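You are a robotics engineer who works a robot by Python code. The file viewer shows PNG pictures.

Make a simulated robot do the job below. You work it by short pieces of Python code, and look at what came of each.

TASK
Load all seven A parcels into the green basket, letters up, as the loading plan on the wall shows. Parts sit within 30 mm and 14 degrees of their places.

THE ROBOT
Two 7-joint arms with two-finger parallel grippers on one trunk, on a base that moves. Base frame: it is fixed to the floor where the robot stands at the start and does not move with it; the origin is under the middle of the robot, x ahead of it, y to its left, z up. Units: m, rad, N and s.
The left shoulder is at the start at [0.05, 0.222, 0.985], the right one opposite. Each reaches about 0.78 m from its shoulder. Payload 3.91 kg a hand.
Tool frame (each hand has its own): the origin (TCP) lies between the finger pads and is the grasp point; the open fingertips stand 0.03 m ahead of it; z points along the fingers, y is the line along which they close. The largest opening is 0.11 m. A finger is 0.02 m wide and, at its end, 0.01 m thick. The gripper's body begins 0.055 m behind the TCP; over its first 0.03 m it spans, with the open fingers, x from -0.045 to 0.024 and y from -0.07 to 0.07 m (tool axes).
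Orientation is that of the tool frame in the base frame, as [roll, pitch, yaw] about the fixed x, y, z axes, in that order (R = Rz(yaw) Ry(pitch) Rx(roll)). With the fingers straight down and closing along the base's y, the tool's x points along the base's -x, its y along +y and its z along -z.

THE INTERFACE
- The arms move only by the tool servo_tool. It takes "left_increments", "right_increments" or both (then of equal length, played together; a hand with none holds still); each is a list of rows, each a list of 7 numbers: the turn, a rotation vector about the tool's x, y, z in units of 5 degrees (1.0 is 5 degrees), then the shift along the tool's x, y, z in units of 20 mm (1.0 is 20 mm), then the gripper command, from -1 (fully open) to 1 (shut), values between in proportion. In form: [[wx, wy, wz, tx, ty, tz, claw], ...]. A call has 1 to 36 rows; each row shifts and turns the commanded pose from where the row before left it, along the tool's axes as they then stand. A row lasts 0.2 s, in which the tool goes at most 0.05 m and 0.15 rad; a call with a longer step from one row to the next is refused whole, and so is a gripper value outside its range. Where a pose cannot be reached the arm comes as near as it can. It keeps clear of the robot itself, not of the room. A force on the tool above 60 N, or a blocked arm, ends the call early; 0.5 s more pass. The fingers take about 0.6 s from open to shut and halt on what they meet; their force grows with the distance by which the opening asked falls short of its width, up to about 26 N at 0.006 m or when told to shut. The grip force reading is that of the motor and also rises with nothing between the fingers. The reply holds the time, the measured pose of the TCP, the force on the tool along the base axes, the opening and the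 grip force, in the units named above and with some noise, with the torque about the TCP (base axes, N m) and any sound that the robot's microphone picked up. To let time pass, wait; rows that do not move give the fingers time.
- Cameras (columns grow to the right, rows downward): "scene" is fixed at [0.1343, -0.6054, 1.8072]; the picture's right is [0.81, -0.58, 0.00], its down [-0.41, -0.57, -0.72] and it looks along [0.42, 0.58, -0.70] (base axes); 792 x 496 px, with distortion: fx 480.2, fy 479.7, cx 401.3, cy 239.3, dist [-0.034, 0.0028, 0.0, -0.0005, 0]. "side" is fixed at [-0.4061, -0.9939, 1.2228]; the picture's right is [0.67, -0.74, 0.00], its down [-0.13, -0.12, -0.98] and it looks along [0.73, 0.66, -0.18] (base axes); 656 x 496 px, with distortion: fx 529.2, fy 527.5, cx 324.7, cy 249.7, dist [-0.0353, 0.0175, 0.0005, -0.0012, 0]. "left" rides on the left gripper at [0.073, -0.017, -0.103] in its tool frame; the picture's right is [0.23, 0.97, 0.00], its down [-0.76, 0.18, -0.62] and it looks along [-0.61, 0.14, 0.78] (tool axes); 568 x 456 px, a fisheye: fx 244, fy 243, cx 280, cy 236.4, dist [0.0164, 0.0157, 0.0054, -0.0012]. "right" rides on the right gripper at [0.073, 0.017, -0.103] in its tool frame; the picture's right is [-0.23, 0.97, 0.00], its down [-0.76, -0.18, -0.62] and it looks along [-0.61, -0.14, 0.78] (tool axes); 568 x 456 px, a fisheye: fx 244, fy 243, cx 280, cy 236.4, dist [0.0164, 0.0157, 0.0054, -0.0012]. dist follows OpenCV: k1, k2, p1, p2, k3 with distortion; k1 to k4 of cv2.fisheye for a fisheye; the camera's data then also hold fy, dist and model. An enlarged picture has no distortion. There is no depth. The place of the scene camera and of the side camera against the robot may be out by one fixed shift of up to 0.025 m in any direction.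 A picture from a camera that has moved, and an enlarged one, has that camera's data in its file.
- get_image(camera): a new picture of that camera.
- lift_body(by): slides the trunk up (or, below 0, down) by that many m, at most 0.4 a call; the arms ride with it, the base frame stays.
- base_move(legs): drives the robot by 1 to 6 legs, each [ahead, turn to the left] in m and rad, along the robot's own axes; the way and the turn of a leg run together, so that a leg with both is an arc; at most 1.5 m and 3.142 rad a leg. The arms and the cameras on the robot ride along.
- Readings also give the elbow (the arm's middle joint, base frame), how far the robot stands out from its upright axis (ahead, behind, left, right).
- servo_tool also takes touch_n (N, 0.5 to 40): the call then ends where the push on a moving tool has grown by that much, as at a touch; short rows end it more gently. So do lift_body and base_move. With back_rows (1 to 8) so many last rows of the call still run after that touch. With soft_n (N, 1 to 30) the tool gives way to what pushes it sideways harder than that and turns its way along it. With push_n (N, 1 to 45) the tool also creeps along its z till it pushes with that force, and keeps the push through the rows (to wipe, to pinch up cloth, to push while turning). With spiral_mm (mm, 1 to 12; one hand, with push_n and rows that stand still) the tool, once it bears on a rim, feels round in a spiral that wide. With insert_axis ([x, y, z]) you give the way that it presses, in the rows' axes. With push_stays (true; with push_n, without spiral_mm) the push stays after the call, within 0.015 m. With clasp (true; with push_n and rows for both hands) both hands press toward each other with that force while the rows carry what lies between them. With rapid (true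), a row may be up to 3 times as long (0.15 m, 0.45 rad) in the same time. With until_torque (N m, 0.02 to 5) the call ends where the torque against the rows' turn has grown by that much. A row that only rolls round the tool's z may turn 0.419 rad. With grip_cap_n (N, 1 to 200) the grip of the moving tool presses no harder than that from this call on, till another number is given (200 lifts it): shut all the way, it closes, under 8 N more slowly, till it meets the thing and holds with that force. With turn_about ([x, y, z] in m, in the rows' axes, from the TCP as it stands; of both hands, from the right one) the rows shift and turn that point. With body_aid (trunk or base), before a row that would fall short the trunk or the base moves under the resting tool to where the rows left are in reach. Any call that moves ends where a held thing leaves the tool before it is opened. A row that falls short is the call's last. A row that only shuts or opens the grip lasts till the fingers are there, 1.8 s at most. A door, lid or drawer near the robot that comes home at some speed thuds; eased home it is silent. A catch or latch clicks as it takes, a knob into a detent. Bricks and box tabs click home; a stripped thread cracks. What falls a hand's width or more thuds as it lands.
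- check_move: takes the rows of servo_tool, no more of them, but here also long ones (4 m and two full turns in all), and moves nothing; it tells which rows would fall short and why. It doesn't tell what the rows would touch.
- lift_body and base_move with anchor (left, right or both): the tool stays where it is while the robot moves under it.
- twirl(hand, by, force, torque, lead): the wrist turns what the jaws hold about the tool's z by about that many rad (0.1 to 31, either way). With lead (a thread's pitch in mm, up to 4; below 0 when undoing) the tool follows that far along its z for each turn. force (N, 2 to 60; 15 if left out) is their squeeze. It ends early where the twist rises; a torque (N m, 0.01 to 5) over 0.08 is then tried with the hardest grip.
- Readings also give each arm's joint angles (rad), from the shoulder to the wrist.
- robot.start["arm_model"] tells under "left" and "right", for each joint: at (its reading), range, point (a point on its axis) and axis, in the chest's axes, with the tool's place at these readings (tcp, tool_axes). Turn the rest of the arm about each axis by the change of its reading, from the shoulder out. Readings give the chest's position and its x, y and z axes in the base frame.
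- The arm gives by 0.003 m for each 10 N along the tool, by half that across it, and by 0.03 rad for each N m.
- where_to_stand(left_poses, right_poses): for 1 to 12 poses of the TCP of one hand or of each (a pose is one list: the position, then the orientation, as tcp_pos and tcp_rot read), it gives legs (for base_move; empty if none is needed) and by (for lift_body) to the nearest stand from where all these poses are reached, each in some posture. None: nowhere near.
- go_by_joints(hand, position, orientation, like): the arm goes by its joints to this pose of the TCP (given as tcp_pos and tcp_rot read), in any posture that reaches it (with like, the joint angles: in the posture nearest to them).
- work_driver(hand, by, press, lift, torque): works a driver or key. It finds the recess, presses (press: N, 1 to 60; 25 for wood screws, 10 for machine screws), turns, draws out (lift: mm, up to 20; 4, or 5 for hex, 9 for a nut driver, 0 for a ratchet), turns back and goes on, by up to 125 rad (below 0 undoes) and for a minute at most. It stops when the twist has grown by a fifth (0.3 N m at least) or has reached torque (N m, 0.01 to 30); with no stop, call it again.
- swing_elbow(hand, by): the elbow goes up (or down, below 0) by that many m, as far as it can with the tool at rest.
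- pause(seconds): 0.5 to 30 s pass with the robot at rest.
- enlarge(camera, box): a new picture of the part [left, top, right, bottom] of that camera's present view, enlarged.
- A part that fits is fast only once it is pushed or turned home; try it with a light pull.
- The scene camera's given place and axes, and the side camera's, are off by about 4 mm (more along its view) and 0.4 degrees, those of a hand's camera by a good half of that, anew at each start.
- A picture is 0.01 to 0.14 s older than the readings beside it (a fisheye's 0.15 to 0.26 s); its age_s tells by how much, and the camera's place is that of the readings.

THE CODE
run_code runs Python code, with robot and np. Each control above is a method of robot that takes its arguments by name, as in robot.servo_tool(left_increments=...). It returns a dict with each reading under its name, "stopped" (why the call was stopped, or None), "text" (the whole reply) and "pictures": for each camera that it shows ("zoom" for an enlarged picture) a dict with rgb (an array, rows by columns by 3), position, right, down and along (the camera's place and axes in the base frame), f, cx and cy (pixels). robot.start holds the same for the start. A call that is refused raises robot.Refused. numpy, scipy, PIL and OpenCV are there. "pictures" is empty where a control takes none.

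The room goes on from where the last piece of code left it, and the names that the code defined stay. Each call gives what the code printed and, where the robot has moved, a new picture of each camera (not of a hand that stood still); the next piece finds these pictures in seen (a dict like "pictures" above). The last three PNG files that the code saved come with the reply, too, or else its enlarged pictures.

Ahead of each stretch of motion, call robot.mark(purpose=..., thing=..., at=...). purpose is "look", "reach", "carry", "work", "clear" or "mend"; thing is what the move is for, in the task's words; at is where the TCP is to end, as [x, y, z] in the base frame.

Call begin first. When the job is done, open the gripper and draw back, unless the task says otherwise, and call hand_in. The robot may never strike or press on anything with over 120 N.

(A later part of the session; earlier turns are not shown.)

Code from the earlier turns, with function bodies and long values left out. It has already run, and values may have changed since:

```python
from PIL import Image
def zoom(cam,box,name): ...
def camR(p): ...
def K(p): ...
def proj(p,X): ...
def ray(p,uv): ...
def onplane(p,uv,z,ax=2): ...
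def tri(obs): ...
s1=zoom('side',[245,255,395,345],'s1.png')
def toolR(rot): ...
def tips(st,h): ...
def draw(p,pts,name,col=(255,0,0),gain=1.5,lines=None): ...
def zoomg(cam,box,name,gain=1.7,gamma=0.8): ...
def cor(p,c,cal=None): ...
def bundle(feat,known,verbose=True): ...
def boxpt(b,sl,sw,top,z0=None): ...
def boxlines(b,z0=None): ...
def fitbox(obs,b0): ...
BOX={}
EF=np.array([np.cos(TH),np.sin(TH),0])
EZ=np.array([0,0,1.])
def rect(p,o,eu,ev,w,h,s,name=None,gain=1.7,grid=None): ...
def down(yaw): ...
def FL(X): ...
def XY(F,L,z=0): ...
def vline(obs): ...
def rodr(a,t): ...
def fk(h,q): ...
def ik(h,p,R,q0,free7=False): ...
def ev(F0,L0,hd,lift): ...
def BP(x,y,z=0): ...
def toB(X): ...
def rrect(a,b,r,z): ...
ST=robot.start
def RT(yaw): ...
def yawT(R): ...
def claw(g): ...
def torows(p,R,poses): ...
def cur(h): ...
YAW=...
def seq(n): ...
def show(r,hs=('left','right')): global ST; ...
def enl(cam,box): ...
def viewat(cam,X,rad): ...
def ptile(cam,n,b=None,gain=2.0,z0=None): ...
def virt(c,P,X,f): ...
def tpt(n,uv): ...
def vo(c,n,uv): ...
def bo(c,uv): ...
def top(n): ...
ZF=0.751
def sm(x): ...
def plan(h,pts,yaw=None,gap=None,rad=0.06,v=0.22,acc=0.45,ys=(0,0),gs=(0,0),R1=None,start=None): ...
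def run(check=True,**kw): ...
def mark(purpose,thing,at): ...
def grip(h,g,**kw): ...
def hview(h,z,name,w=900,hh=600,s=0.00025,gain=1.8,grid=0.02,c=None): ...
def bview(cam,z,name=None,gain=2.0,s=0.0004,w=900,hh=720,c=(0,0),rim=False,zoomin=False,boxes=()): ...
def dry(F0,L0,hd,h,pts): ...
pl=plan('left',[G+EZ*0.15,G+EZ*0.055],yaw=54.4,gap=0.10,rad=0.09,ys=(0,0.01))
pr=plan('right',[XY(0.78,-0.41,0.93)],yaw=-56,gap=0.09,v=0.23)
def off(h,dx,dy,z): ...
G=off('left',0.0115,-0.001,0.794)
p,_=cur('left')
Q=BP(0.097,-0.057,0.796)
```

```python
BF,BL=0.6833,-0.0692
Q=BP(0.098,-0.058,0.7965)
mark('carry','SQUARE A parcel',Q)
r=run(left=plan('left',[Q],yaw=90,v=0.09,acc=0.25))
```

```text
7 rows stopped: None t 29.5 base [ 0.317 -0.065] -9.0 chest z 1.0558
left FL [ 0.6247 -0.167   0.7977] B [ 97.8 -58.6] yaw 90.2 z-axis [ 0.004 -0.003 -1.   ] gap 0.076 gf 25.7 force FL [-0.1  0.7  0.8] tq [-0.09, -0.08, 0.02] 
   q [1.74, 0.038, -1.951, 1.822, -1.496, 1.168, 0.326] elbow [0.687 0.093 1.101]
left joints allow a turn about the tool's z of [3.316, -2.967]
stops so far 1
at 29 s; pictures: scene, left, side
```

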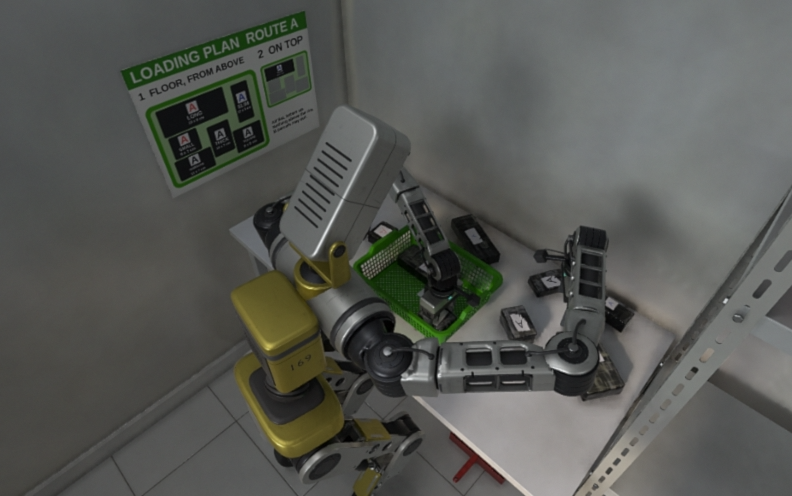

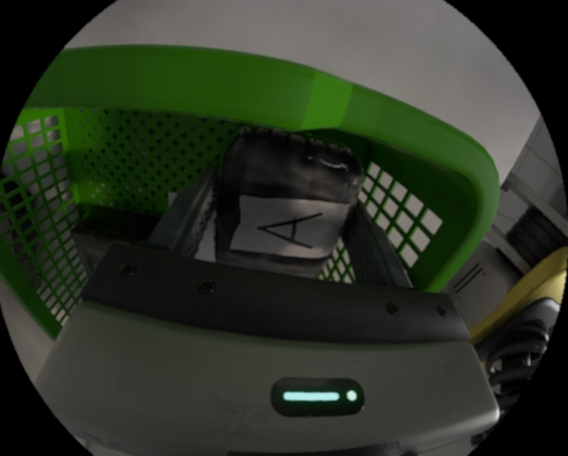

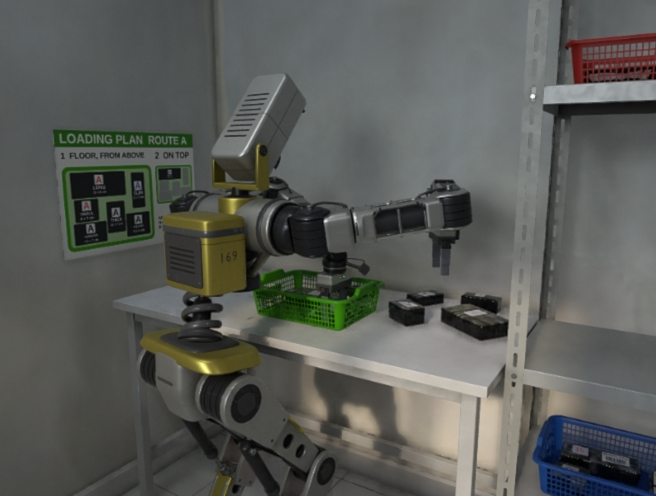

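```python
p,R=cur('left'); W=XY(0.825,0.02,0.95)
mark('clear','SQUARE A parcel',W)
r=grip('left',0.0825)
r=run(left=plan('left',[np.r_[p[:2],0.95],W],yaw=68,gap=0.10,rad=0.07,ys=(0.09,0),gs=(0.09,0)))
YAW['FLAT']=(-116,-90)
for hd in(14,16,18,20): print(hd,dry(0.317,-0.065,hd,'right',seq('SLIM'))[:130])
for n in('MID','THICK','FLAT'): print(n,dry(0.317,-0.065,19,'right',seq(n))[:130])
print(dry(0.317,-0.065,19,'left',seq('SMALL'))[:130])
```

```text
1 rows stopped: None t 30.0 base [ 0.317 -0.065] -9.0 chest z 1.0557
left FL [ 0.6254 -0.1672  0.797 ] B [ 98.  -57.9] yaw 90.2 z-axis [ 0.004 -0.003 -1.   ] gap 0.0821 gf 0.0 force FL [ 0.2  0.4 -0.1] tq [-0.03, -0.01, -0.01] 
   q [1.738, 0.038, -1.955, 1.824, -1.499, 1.164, 0.328] elbow [0.69  0.092 1.098]
left_mean force [-0.14, 0.3, 0.21]
right_mean force [0.22, -0.25, 0.12]
left joints allow a turn about the tool's z of [3.316, -2.967]
stops so far 1
13 rows stopped: None t 32.9 base [ 0.317 -0.065] -9.0 chest z 1.056
left FL [0.8234 0.0186 0.95  ] B [-87.8 140.1] yaw 68.0 z-axis [-0.002 -0.006 -1.   ] gap 0.0992 gf 0.2 force FL [-0.1 -0.2 -0.3] tq [0.03, 0.01, 0.02] 
   q [1.892, 0.611, -1.766, 1.525, -1.306, 1.573, -0.909] elbow [0.665 0.26  1.132]
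left joints allow a turn about the tool's z of [2.094, -4.189]
stops so far 1
14 right hand would fall short: row 1, 2, 3 (row 1: joint 4 at its end (1 is at the shoulder); short by 0.012 m and 0.035 rad; anothe
16 right hand would fall short: row 1, 2, 3 (row 1: the arm is stretched; short by 0.006 m and 0.017 rad; another posture of the arm 
18 every row is in reach
20 every row is in reach
MID every row is in reach
THICK every row is in reach
FLAT every row is in reach
every row is in reach
at 33 s; pictures: scene, left, side
```

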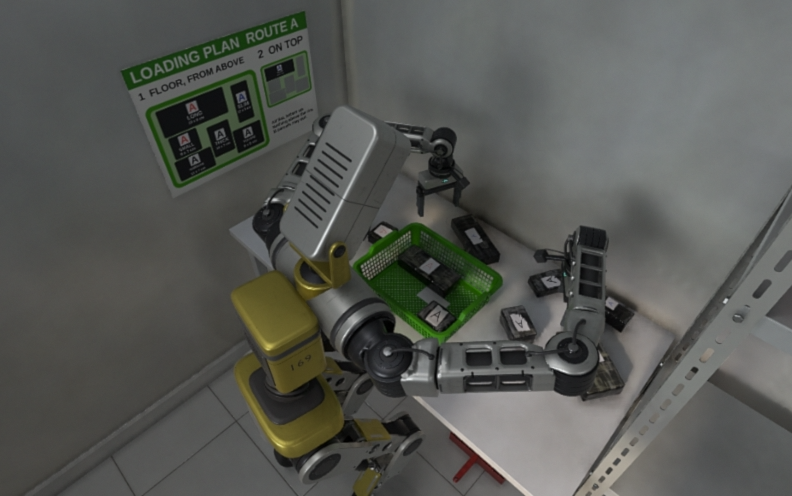

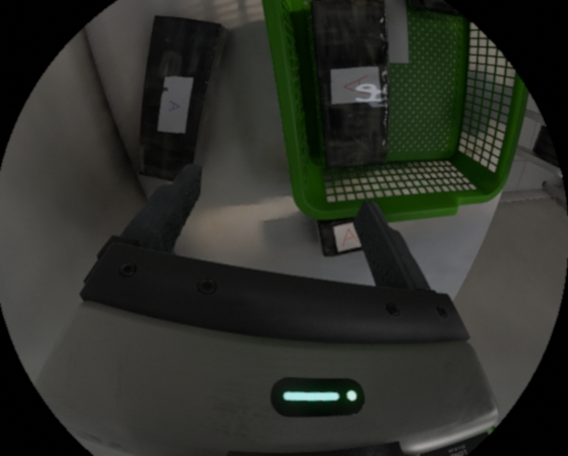

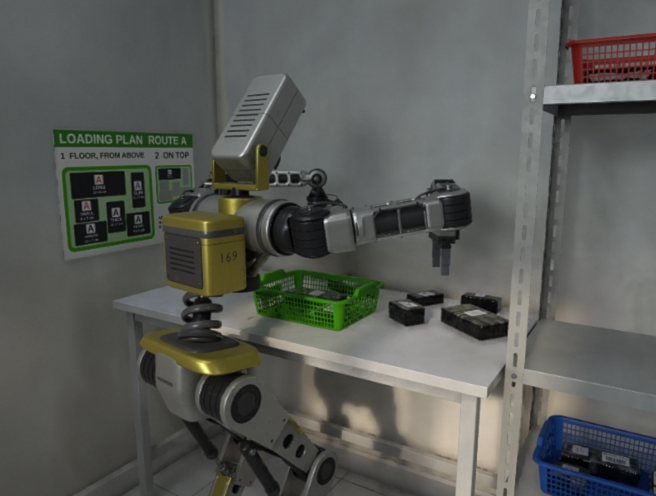

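```python
G=np.r_[BOX['MID'][:2],0.794]-EF*0.003
mark('reach','NARROW A parcel',G)
show(robot.base_move(legs=[[0.0,0.53]]))
```

```text
stopped: stopped in leg 1: the robot was blocked (the scanner: something stands in the base's way); the commanded pose is now the measured one t 38.5 base [ 0.317 -0.064] 9.3 chest z 1.056
left FL [0.7701 0.1761 0.9484] B [-245.3   86.8] yaw 86.4 z-axis [ 0.001 -0.004 -1.   ] gap 0.0992 gf 0.0 force FL [ 0.5  0.3 -0.2] tq [0.01, -0.04, -0.01] 
   q [1.892, 0.611, -1.766, 1.527, -1.307, 1.573, -0.906] elbow [0.542 0.351 1.132]
right FL [ 0.8654 -0.2452  0.9298] B [176.  182.1] yaw -37.8 z-axis [ 0.002 -0.001 -1.   ] gap 0.0896 gf 0.0 force FL [0.1 0.6 0.3] tq [-0.01, 0.01, -0.02] 
   q [1.784, 0.787, -1.689, 1.419, -1.428, 1.623, -1.689] elbow [ 0.651 -0.437  1.102]
stops so far 2
stopped in leg 1 the robot was blocked (the scanner: something stands in the base's way); the commanded pose is now the measured one
at 39 s; pictures: scene, right, left, side
```

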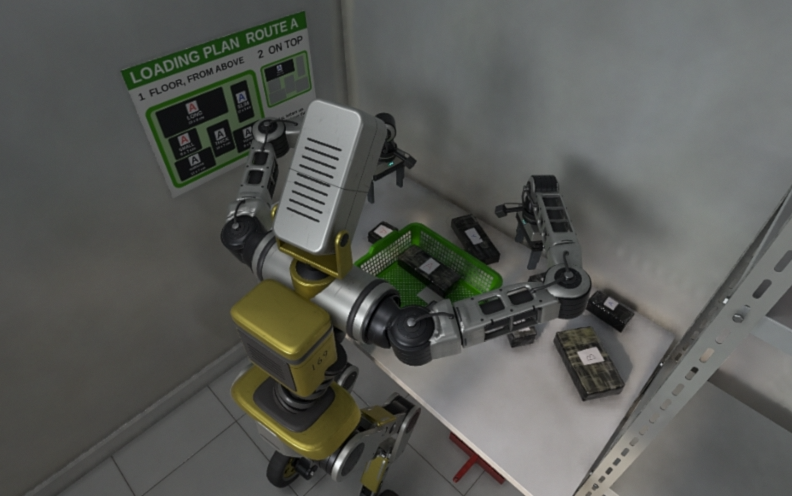

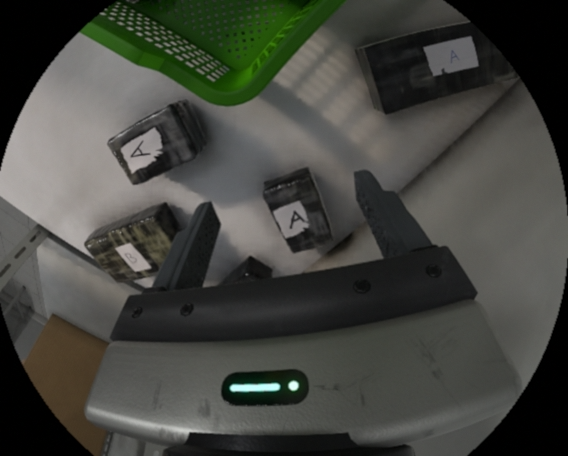

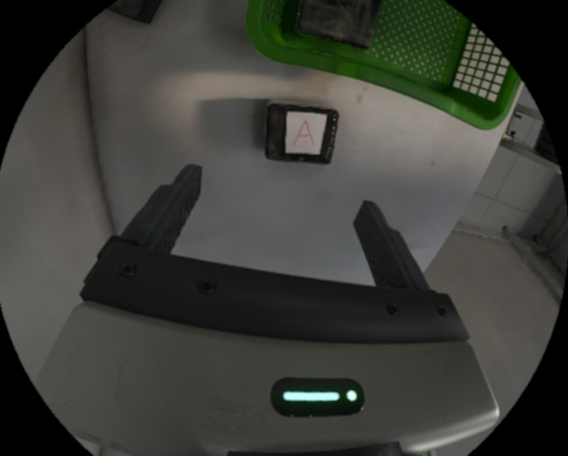

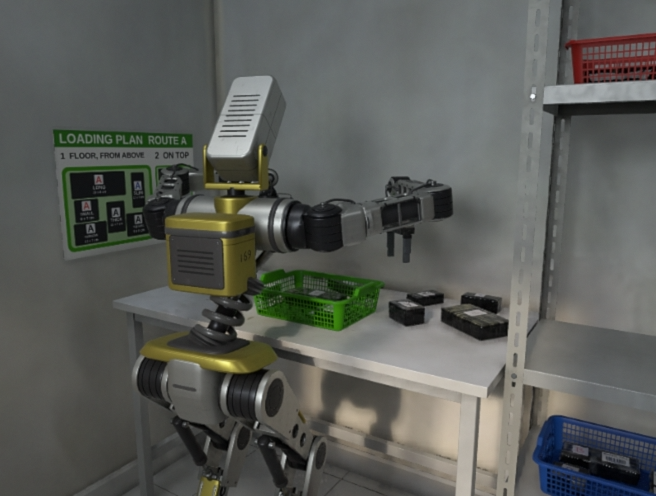

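```python
r=run(right=plan('right',[G+EZ*0.11,G+EZ*0.055],yaw=-29,gap=0.09,rad=0.05,ys=(0,0.01)))
hview('right',0.7843,'a.png');
def RTt(yaw,tilt): return RT(yaw)@rodr([0,1,0],np.radians(tilt))   # tilt<0: wrist leans to tool +x (camera side)
def chk(h,poses): return robot.check_move(**{h+'_increments':torows(*cur(h),[(p,R,0.09) for p,R in poses])})['text'][:150]
def myik(h,p,R):
    A=np.array(ST['chest axes']); q,e,el=ik(h,A@(p-ST['chest position']),A@R,np.array(ST[h+'_joint angles'])); return q.round(2),round(e*1e3,1)
for t in(-20,-25,-30,-35):
    for d in(0,0.015):
        X=XY(0.969,-0.478+d,0.795);R=RTt(-93,t); print('SLIM',t,d,FL(R[:,2]).round(2),chk('right',[(X+EZ*0.06,R),(X,R)]),myik('right',X,R))
for t in(0,8,15):
    X=XY(0.935,-0.045,0.79);R=RTt(-116,t); print('FLAT',t,FL(R[:,2]).round(2),chk('right',[(X+EZ*0.1,R),(X,R)]),myik('right',X,R))
```

```text
7 rows stopped: None t 40.4 base [ 0.317 -0.064] 9.3 chest z 1.056
right FL [ 0.9496 -0.3066  0.8479] B [237.4 266.3] yaw -29.1 z-axis [-0.003  0.006 -1.   ] gap 0.0896 gf 0.1 force FL [ 0.3  1.2 -0.6] tq [-0.02, -0.01, -0.02] 
   q [1.593, 0.634, -1.698, 0.853, -1.477, 1.496, -2.257] elbow [ 0.676 -0.396  1.058]
right joints allow a turn about the tool's z of [5.236, -0.698]
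stops so far 2
SLIM -20 0 [-0.02 -0.34 -0.94] right hand would fall short: row 2 (row 2: the arm is stretched; short by 0.02 m and 0.0 rad; the last pose is in reach with the trunk moved by -0.05  (array([ 1.43,  0.46, -1.76,  0.14, -1.7 ,  1.38, -1.62]), np.float64(4.5))
SLIM -20 0.015 [-0.02 -0.34 -0.94] every row is in reach (array([ 1.43,  0.44, -1.74,  0.14, -1.72,  1.39, -1.6 ]), np.float64(2.2))
SLIM -25 0 [-0.02 -0.42 -0.91] right hand would fall short: row 2 (row 2: the arm is stretched; short by 0.01 m and 0.0 rad; the last pose is in reach with the trunk moved by -0.05  (array([ 1.42,  0.43, -1.78,  0.14, -1.77,  1.38, -1.57]), np.float64(3.4))
SLIM -25 0.015 [-0.02 -0.42 -0.91] every row is in reach (array([ 1.42,  0.41, -1.74,  0.14, -1.8 ,  1.39, -1.55]), np.float64(1.3))
SLIM -30 0 [-0.03 -0.5  -0.87] every row is in reach (array([ 1.41,  0.41, -1.82,  0.14, -1.82,  1.38, -1.53]), np.float64(2.8))
SLIM -30 0.015 [-0.03 -0.5  -0.87] every row is in reach (array([ 1.41,  0.39, -1.78,  0.15, -1.86,  1.4 , -1.5 ]), np.float64(1.0))
SLIM -35 0 [-0.03 -0.57 -0.82] every row is in reach (array([ 1.4 ,  0.38, -1.84,  0.14, -1.88,  1.38, -1.48]), np.float64(2.7))
SLIM -35 0.015 [-0.03 -0.57 -0.82] every row is in reach (array([ 1.4 ,  0.36, -1.8 ,  0.14, -1.92,  1.4 , -1.46]), np.float64(1.2))
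FLAT 0 [ 0. -0. -1.] every row is in reach (array([ 1.44, -0.17, -1.62,  0.15, -1.57,  1.44, -0.63]), np.float64(0.8))
FLAT 8 [ 0.06  0.13 -0.99] every row is in reach (array([ 1.44,  0.1 , -1.59,  0.64, -1.57,  1.32, -0.42]), np.float64(0.0))
FLAT 15 [ 0.11  0.23 -0.97] every row is in reach (array([ 1.41,  0.22, -1.56,  0.82, -1.58,  1.21, -0.37]), np.float64(0.0))
at 40 s; pictures: scene, right, side, a.png
```

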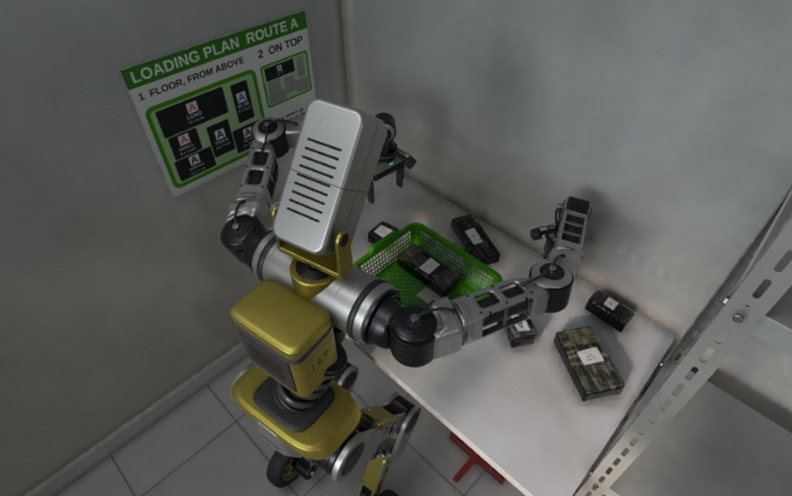

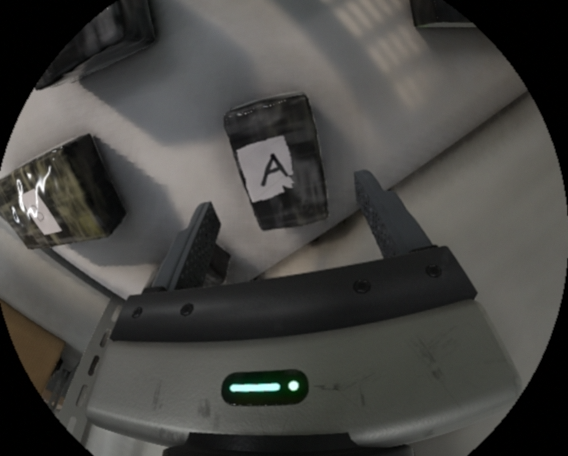

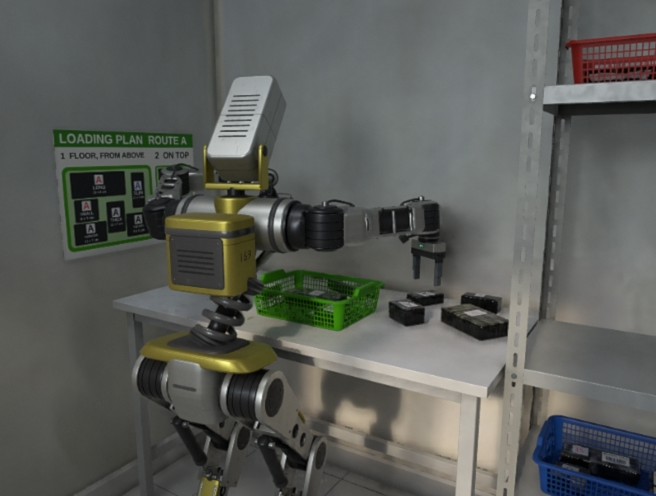

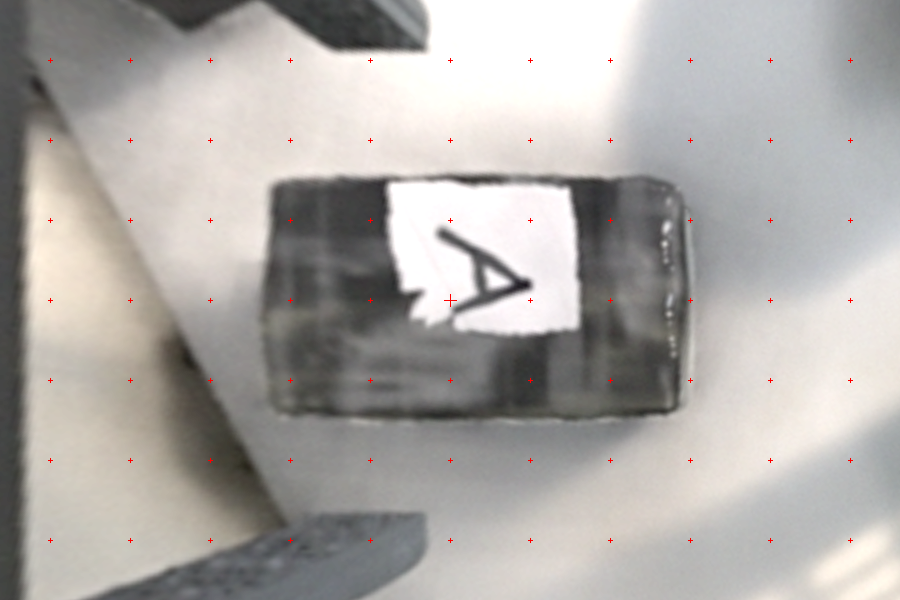

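```python
G=off('right',0.0055,-0.001,0.7935)
mark('reach','NARROW A parcel',G)
r=run(right=plan('right',[G],yaw=-29,v=0.12))
r=grip('right',0.0)
hview('right',0.78,'a.png');
```

```text
5 rows stopped: None t 41.7 base [ 0.317 -0.064] 9.3 chest z 1.056
right FL [ 0.9435 -0.3056  0.7943] B [236.4 260.2] yaw -29.1 z-axis [ 0.004 -0.004 -1.   ] gap 0.0896 gf 0.2 force FL [-0.7  0.5 -1.3] tq [0.04, -0.01, 0.0] 
   q [1.497, 0.641, -1.71, 0.878, -1.503, 1.391, -2.234] elbow [ 0.673 -0.396  1.034]
right joints allow a turn about the tool's z of [5.236, -0.698]
stops so far 2
1 rows stopped: None t 42.8 base [ 0.317 -0.064] 9.3 chest z 1.056
right FL [ 0.9439 -0.3053  0.7945] B [236.1 260.6] yaw -29.1 z-axis [ 0.004 -0.003 -1.   ] gap 0.0651 gf 26.0 force FL [-0.6  0.2  0.3] tq [0.03, -0.08, 0.02] 
   q [1.497, 0.639, -1.71, 0.876, -1.503, 1.389, -2.236] elbow [ 0.675 -0.399  1.036]
left_mean force [0.07, -0.12, 0.13]
right_mean force [0.06, 0.0, -0.06]
right joints allow a turn about the tool's z of [5.236, -0.698]
stops so far 2
at 43 s; pictures: scene, right, side, a.png
```

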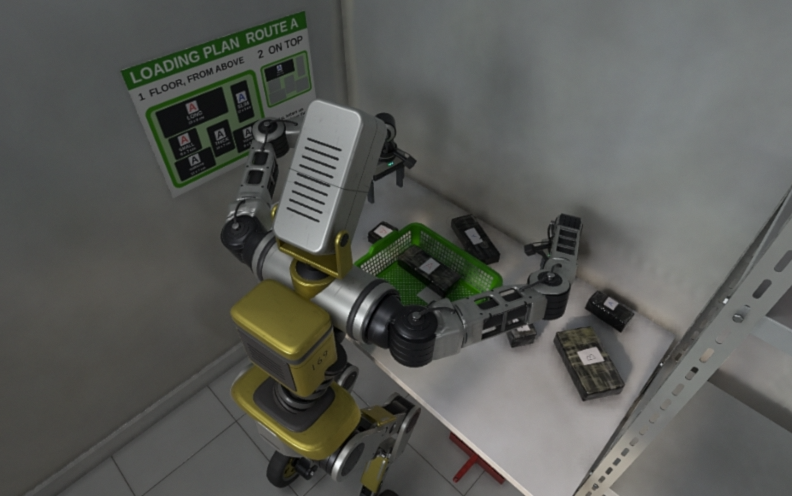

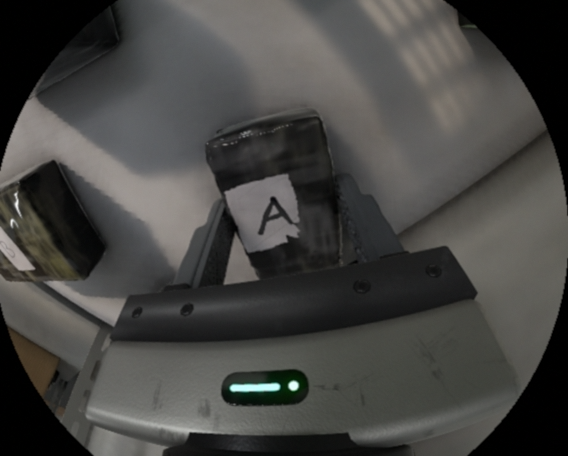

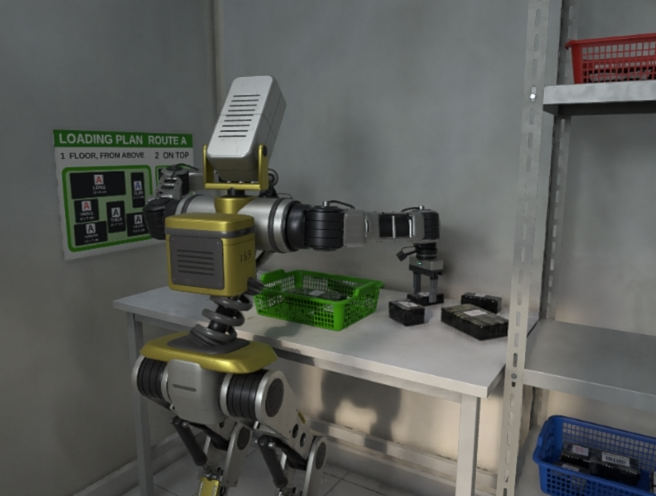

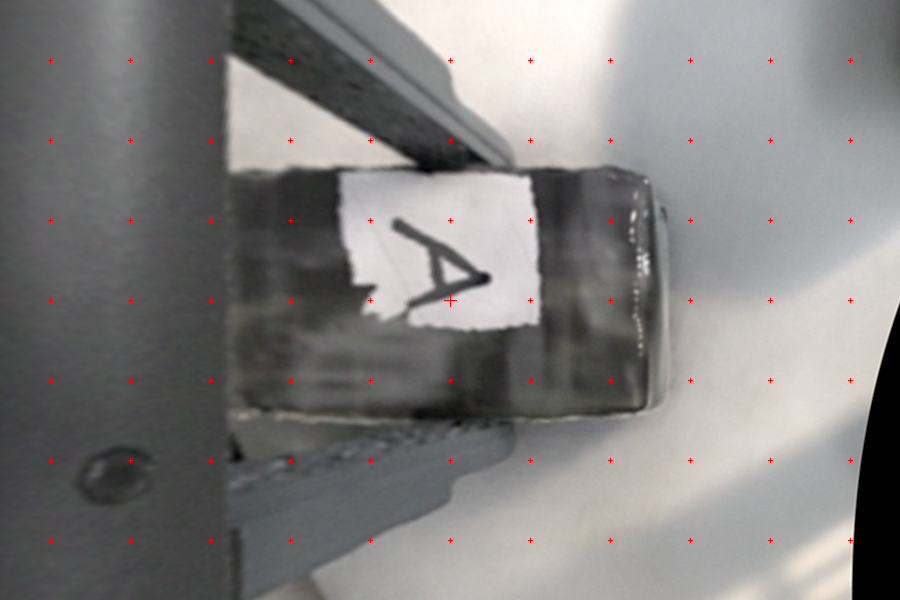

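```python
p,_=cur('right'); Q=BP(-0.085,-0.063,0.797)
mark('carry','NARROW A parcel',Q)
r=run(right=plan('right',[np.r_[p[:2],0.93],np.r_[Q[:2],0.93],np.r_[Q[:2],0.865]],yaw=-90,rad=[0.11,0.06],ys=(0.04,0.05)))
bview('right',0.835,'a.png',rim=True);bview('right',ZF,'b.png');
```

```text
17 rows stopped: None t 46.6 base [ 0.317 -0.064] 9.3 chest z 1.0563
right FL [0.6176 0.0173 0.8658] B [-86.5 -65.7] yaw -89.8 z-axis [-0.005 -0.    -1.   ] gap 0.0651 gf 25.8 force FL [-0.4  0.2 -1.1] tq [-0.01, 0.02, 0.02] 
   q [1.773, 0.155, -1.751, 1.925, -1.426, 1.363, 0.326] elbow [ 0.692 -0.257  1.109]
right joints allow a turn about the tool's z of [3.491, -3.316]
stops so far 2
at 47 s; pictures: scene, right, side, a.png, b.png
```

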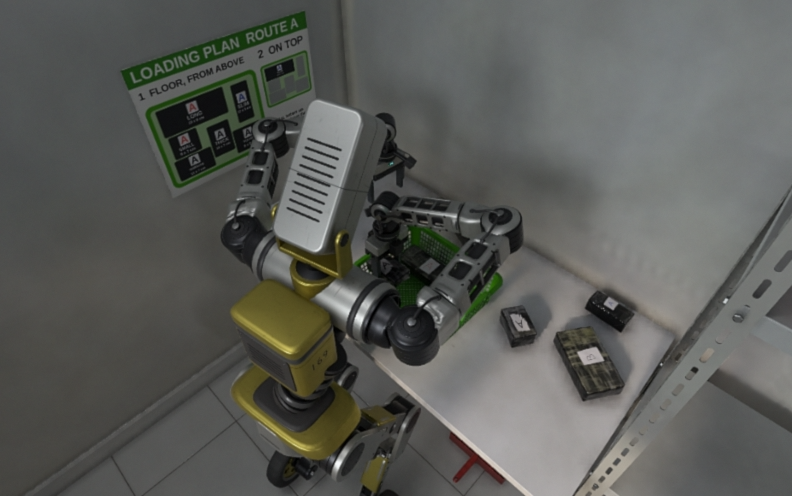

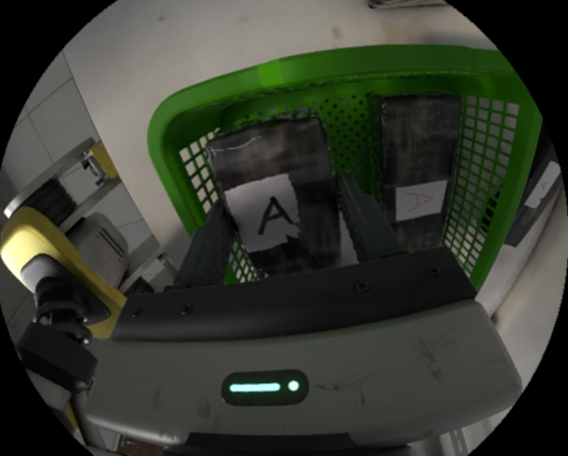

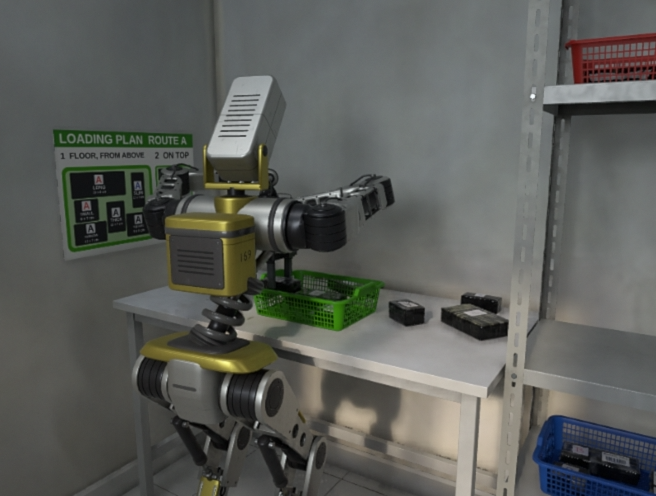

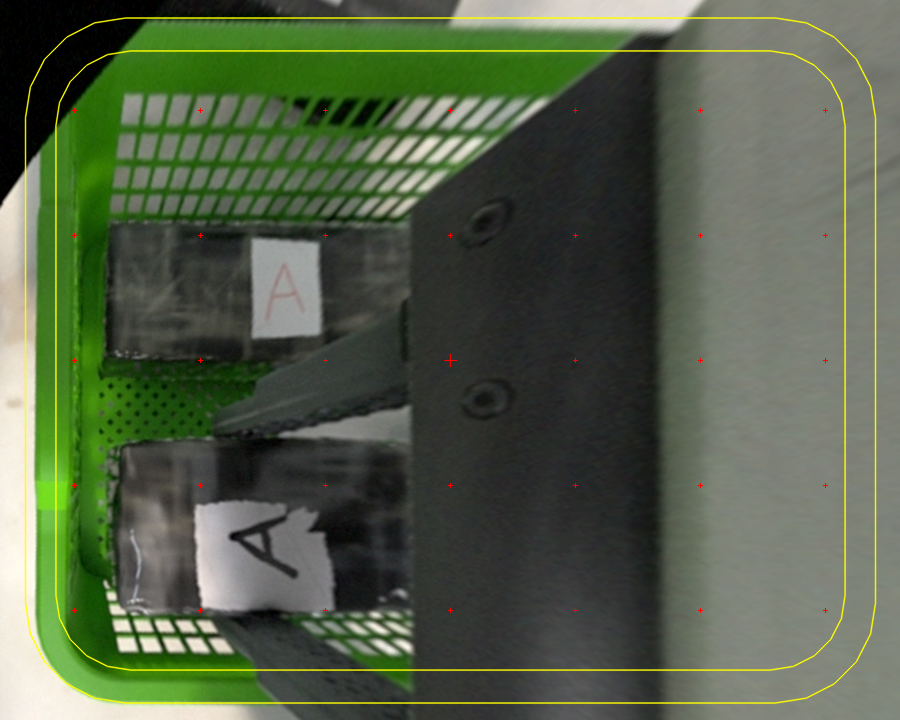

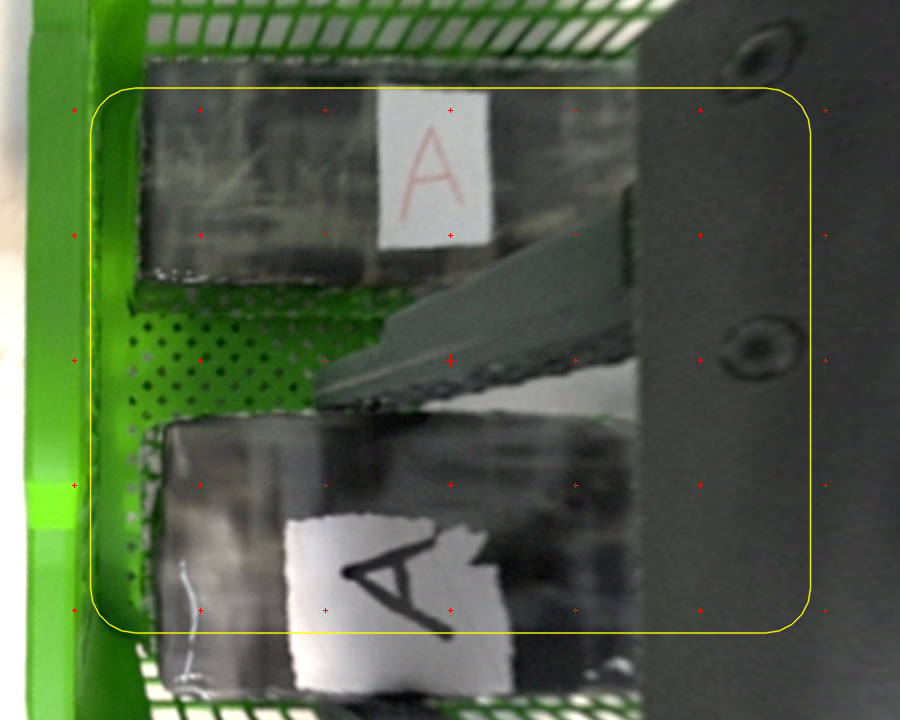

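```python
Q=BP(-0.0845,-0.064,0.797)
mark('carry','NARROW A parcel',Q)
r=run(right=plan('right',[Q],yaw=-90,v=0.09,acc=0.25))
bview('right',0.786,'a.png',c=(-0.07,0),s=0.00035,w=700);
```

```text
7 rows stopped: None t 48.4 base [ 0.317 -0.064] 9.3 chest z 1.0564
right FL [0.62   0.0152 0.7967] B [-84.4 -63.3] yaw -89.8 z-axis [ 0.003 -0.001 -1.   ] gap 0.0651 gf 25.8 force FL [ 0.8 -1.6  7.2] tq [-0.13, 0.18, 0.01] 
   q [1.655, 0.133, -1.878, 1.904, -1.59, 1.267, 0.351] elbow [ 0.697 -0.249  1.075]
right joints allow a turn about the tool's z of [2.618, -3.316]
stops so far 2
at 48 s; pictures: scene, right, side, a.png
```

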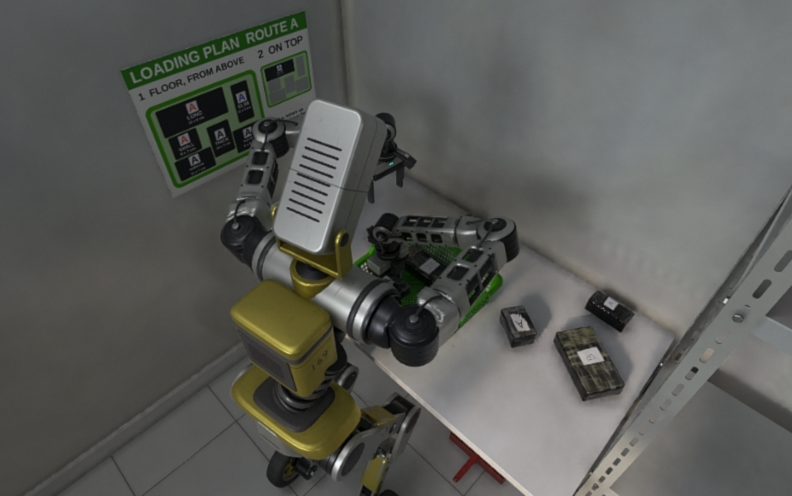

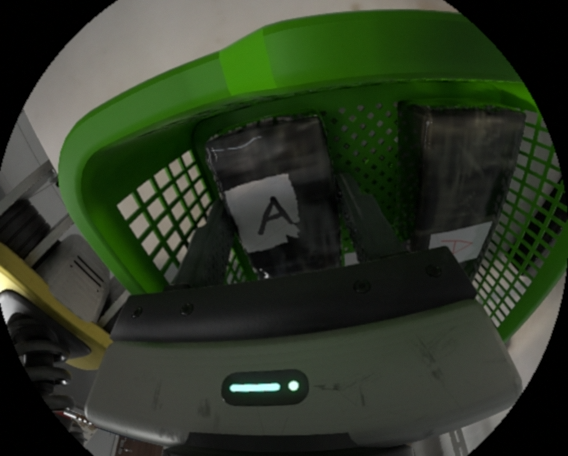

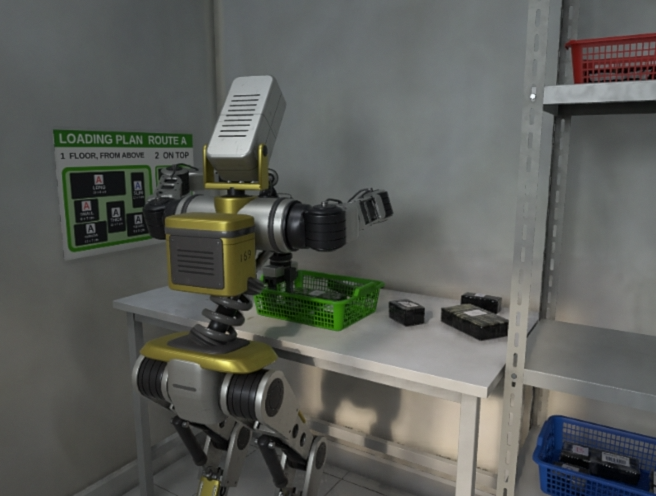

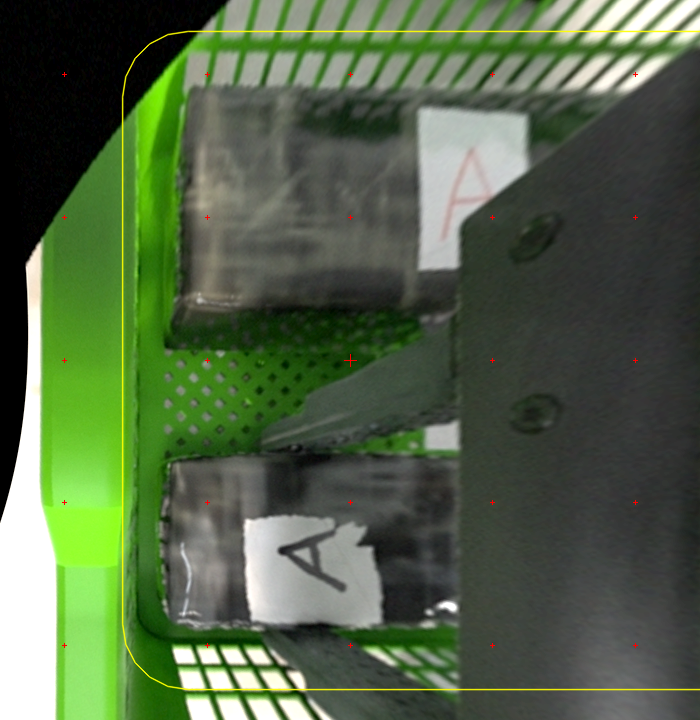

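```python
p,R=cur('right'); Q=BP(-0.063,-0.0065,0.796)
mark('clear','NARROW A parcel',np.r_[p[:2],0.845])
r=grip('right',0.0715)
mark('reach','LONG and NARROW A parcels',Q)
ps=plan('right',[np.r_[p[:2],0.848],np.r_[Q[:2],0.848],Q],yaw=-90,gap=0.010,rad=0.026,v=0.09,acc=0.3,gs=(0.036,0.062))
for q,_,g in ps: print((toB(q)*1e3).round(0),round(g*1e3))
r=run(right=ps)
```

```text
1 rows stopped: None t 49.9 base [ 0.317 -0.064] 9.3 chest z 1.0563
right FL [0.6199 0.0153 0.7968] B [-84.5 -63.4] yaw -89.8 z-axis [ 0.005 -0.001 -1.   ] gap 0.0712 gf 0.0 force FL [0.5 0.1 0.5] tq [0.01, -0.02, -0.02] 
   q [1.656, 0.133, -1.878, 1.906, -1.592, 1.267, 0.354] elbow [ 0.696 -0.251  1.073]
left_mean force [-0.1, 0.35, 0.09]
right_mean force [-0.26, 0.01, -0.07]
right joints allow a turn about the tool's z of [2.618, -3.316]
stops so far 2
[-84. -63. 802.] 72
[-84. -63. 816.] 72
[-84. -62. 832.] 72
[-81. -53. 845.] 52
[-75. -38. 848.] 26
[-69. -23. 847.] 10
[-64. -10. 838.] 10
[-63.  -7. 823.] 10
[-63.  -6. 808.] 10
[-63.  -6. 799.] 10
[-63.  -6. 796.] 10
11 rows stopped: None t 52.4 base [ 0.317 -0.064] 9.3 chest z 1.0563
right FL [ 0.6772 -0.0069  0.7962] B [-62.3  -6.1] yaw -90.2 z-axis [ 0.001 -0.004 -1.   ] gap 0.0099 gf 0.0 force FL [-0.4  0.3  0.3] tq [0.0, -0.04, 0.0] 
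   q [1.637, 0.244, -1.871, 1.81, -1.576, 1.281, 0.154] elbow [ 0.7   -0.283  1.069]
right joints allow a turn about the tool's z of [2.793, -3.142]
stops so far 2
at 52 s; pictures: scene, right, side
```

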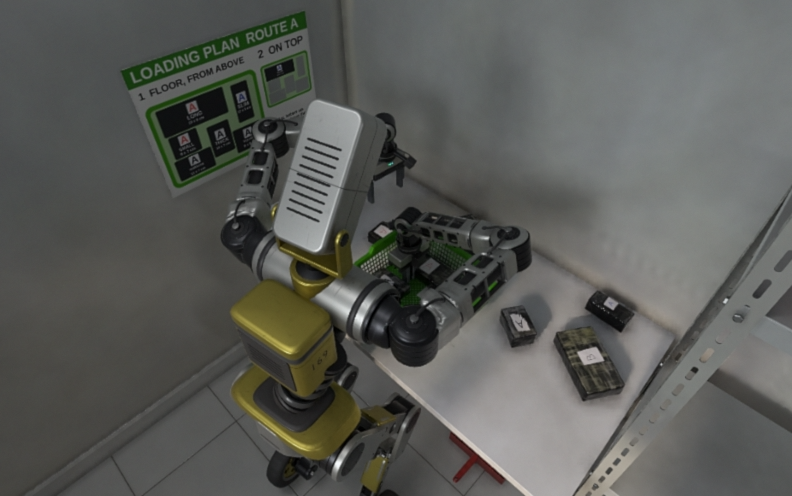

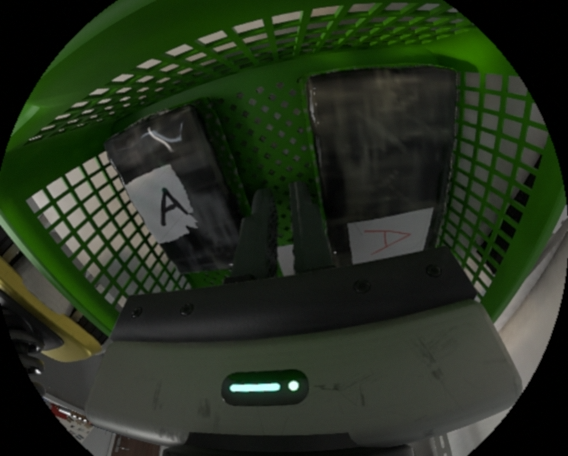

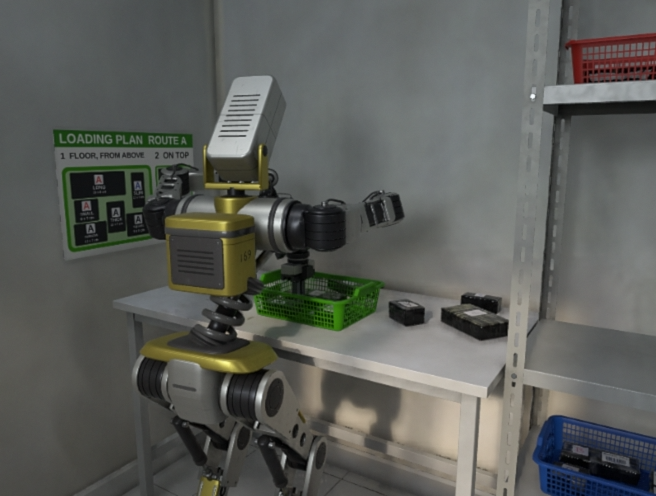

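```python
p,R=cur('right'); mark('work','LONG and NARROW A parcels',p)
r=run(False,right=[(p,R,g) for g in(0.02,0.028,0.034,0.04,0.045,0.05,0.054)])
bview('right',0.786,'a.png',c=(-0.07,0),s=0.00035,w=700);bview('right',ZF,'b.png',c=(-0.07,0),s=0.00035,w=700);
```

```text
7 rows stopped: None t 54.8 base [ 0.317 -0.064] 9.3 chest z 1.0563
right FL [ 0.6772 -0.007   0.7963] B [-62.2  -6.1] yaw -90.3 z-axis [ 0.001 -0.004 -1.   ] gap 0.0531 gf 0.0 force FL [0.1 0.2 0. ] tq [-0.02, 0.0, -0.03] 
   q [1.637, 0.244, -1.871, 1.81, -1.576, 1.283, 0.155] elbow [ 0.7   -0.283  1.069]
left_mean force [0.29, -0.03, 0.05]
right_mean force [-0.18, -0.17, 0.04]
right joints allow a turn about the tool's z of [2.793, -3.142]
stops so far 2
at 55 s; pictures: scene, right, side, a.png, b.png
```

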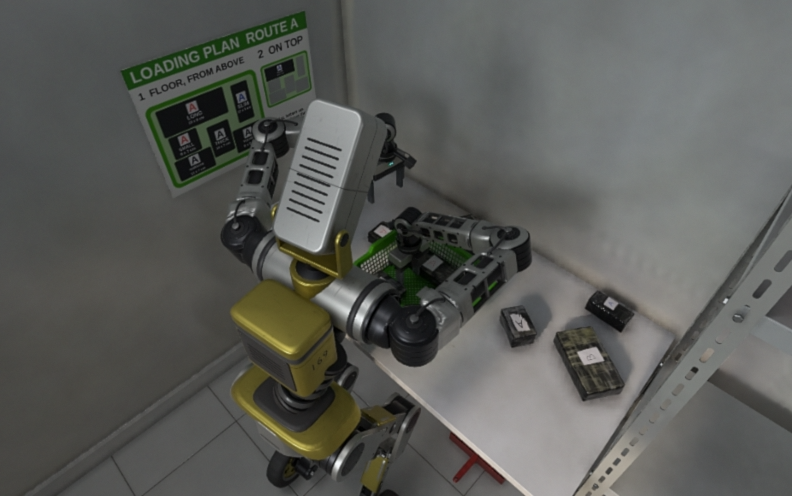

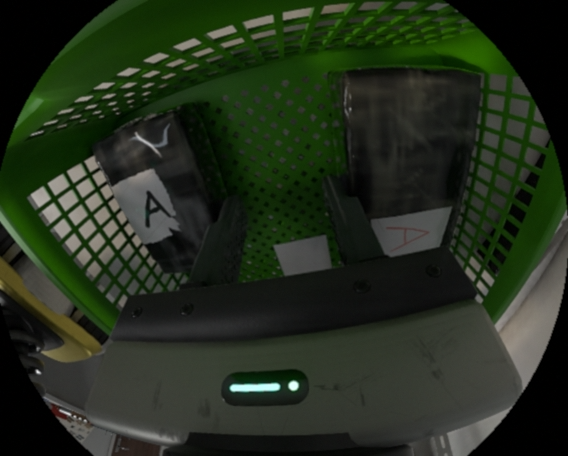

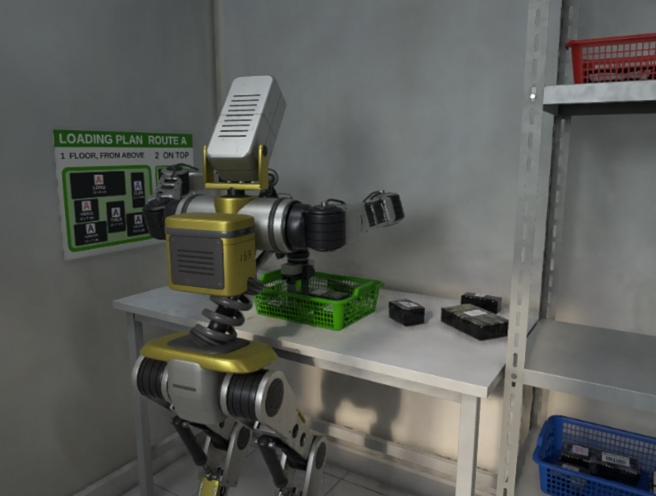

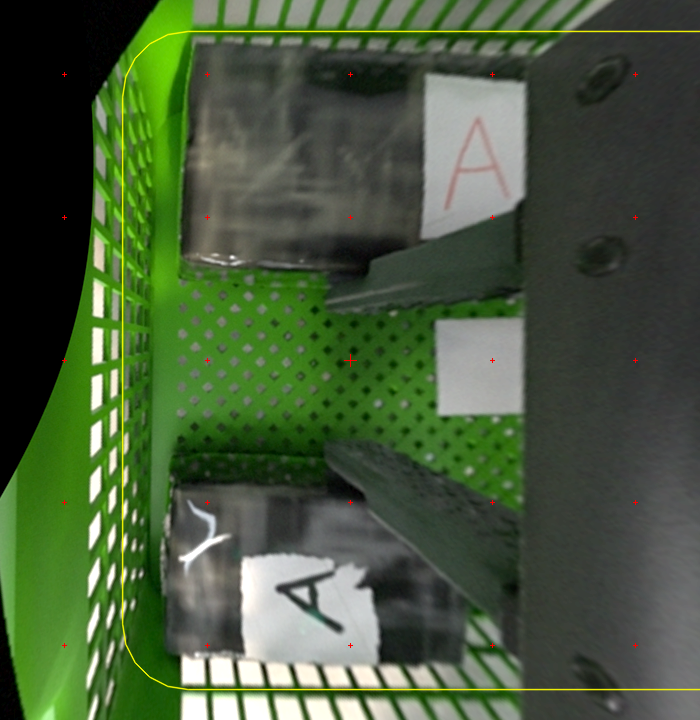

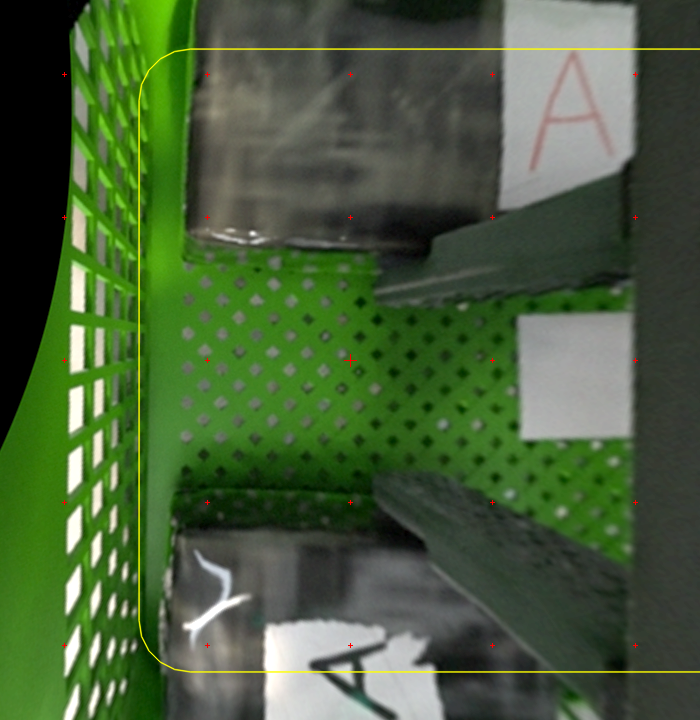

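```python
r=grip('right',0.0575)
bview('right',0.786,'a.png',c=(-0.07,0),s=0.00035,w=700)
n1=robot.enlarge(camera='side',box=[245,255,395,345])['pictures']['zoom']
g=lambda p:np.clip(p['rgb'][...,1]*1.6,0,255).astype(np.uint8)
Image.fromarray(np.dstack([g(s1),g(n1),g(n1)])).save('b.png')
```

```text
1 rows stopped: None t 55.4 base [ 0.317 -0.064] 9.3 chest z 1.0563
right FL [ 0.6761 -0.0065  0.7977] B [-62.7  -7.2] yaw -90.3 z-axis [ 0.002 -0.004 -1.   ] gap 0.0548 gf 0.0 force FL [-1.  -1.6  2.9] tq [-0.04, 0.03, -0.03] 
   q [1.639, 0.244, -1.869, 1.812, -1.574, 1.285, 0.155] elbow [ 0.698 -0.283  1.069]
left_mean force [-0.06, 0.15, -0.11]
right_mean force [0.2, -0.64, 1.75]
right joints allow a turn about the tool's z of [2.793, -3.142]
stops so far 2
at 55 s; pictures: scene, side, a.png, b.png
```

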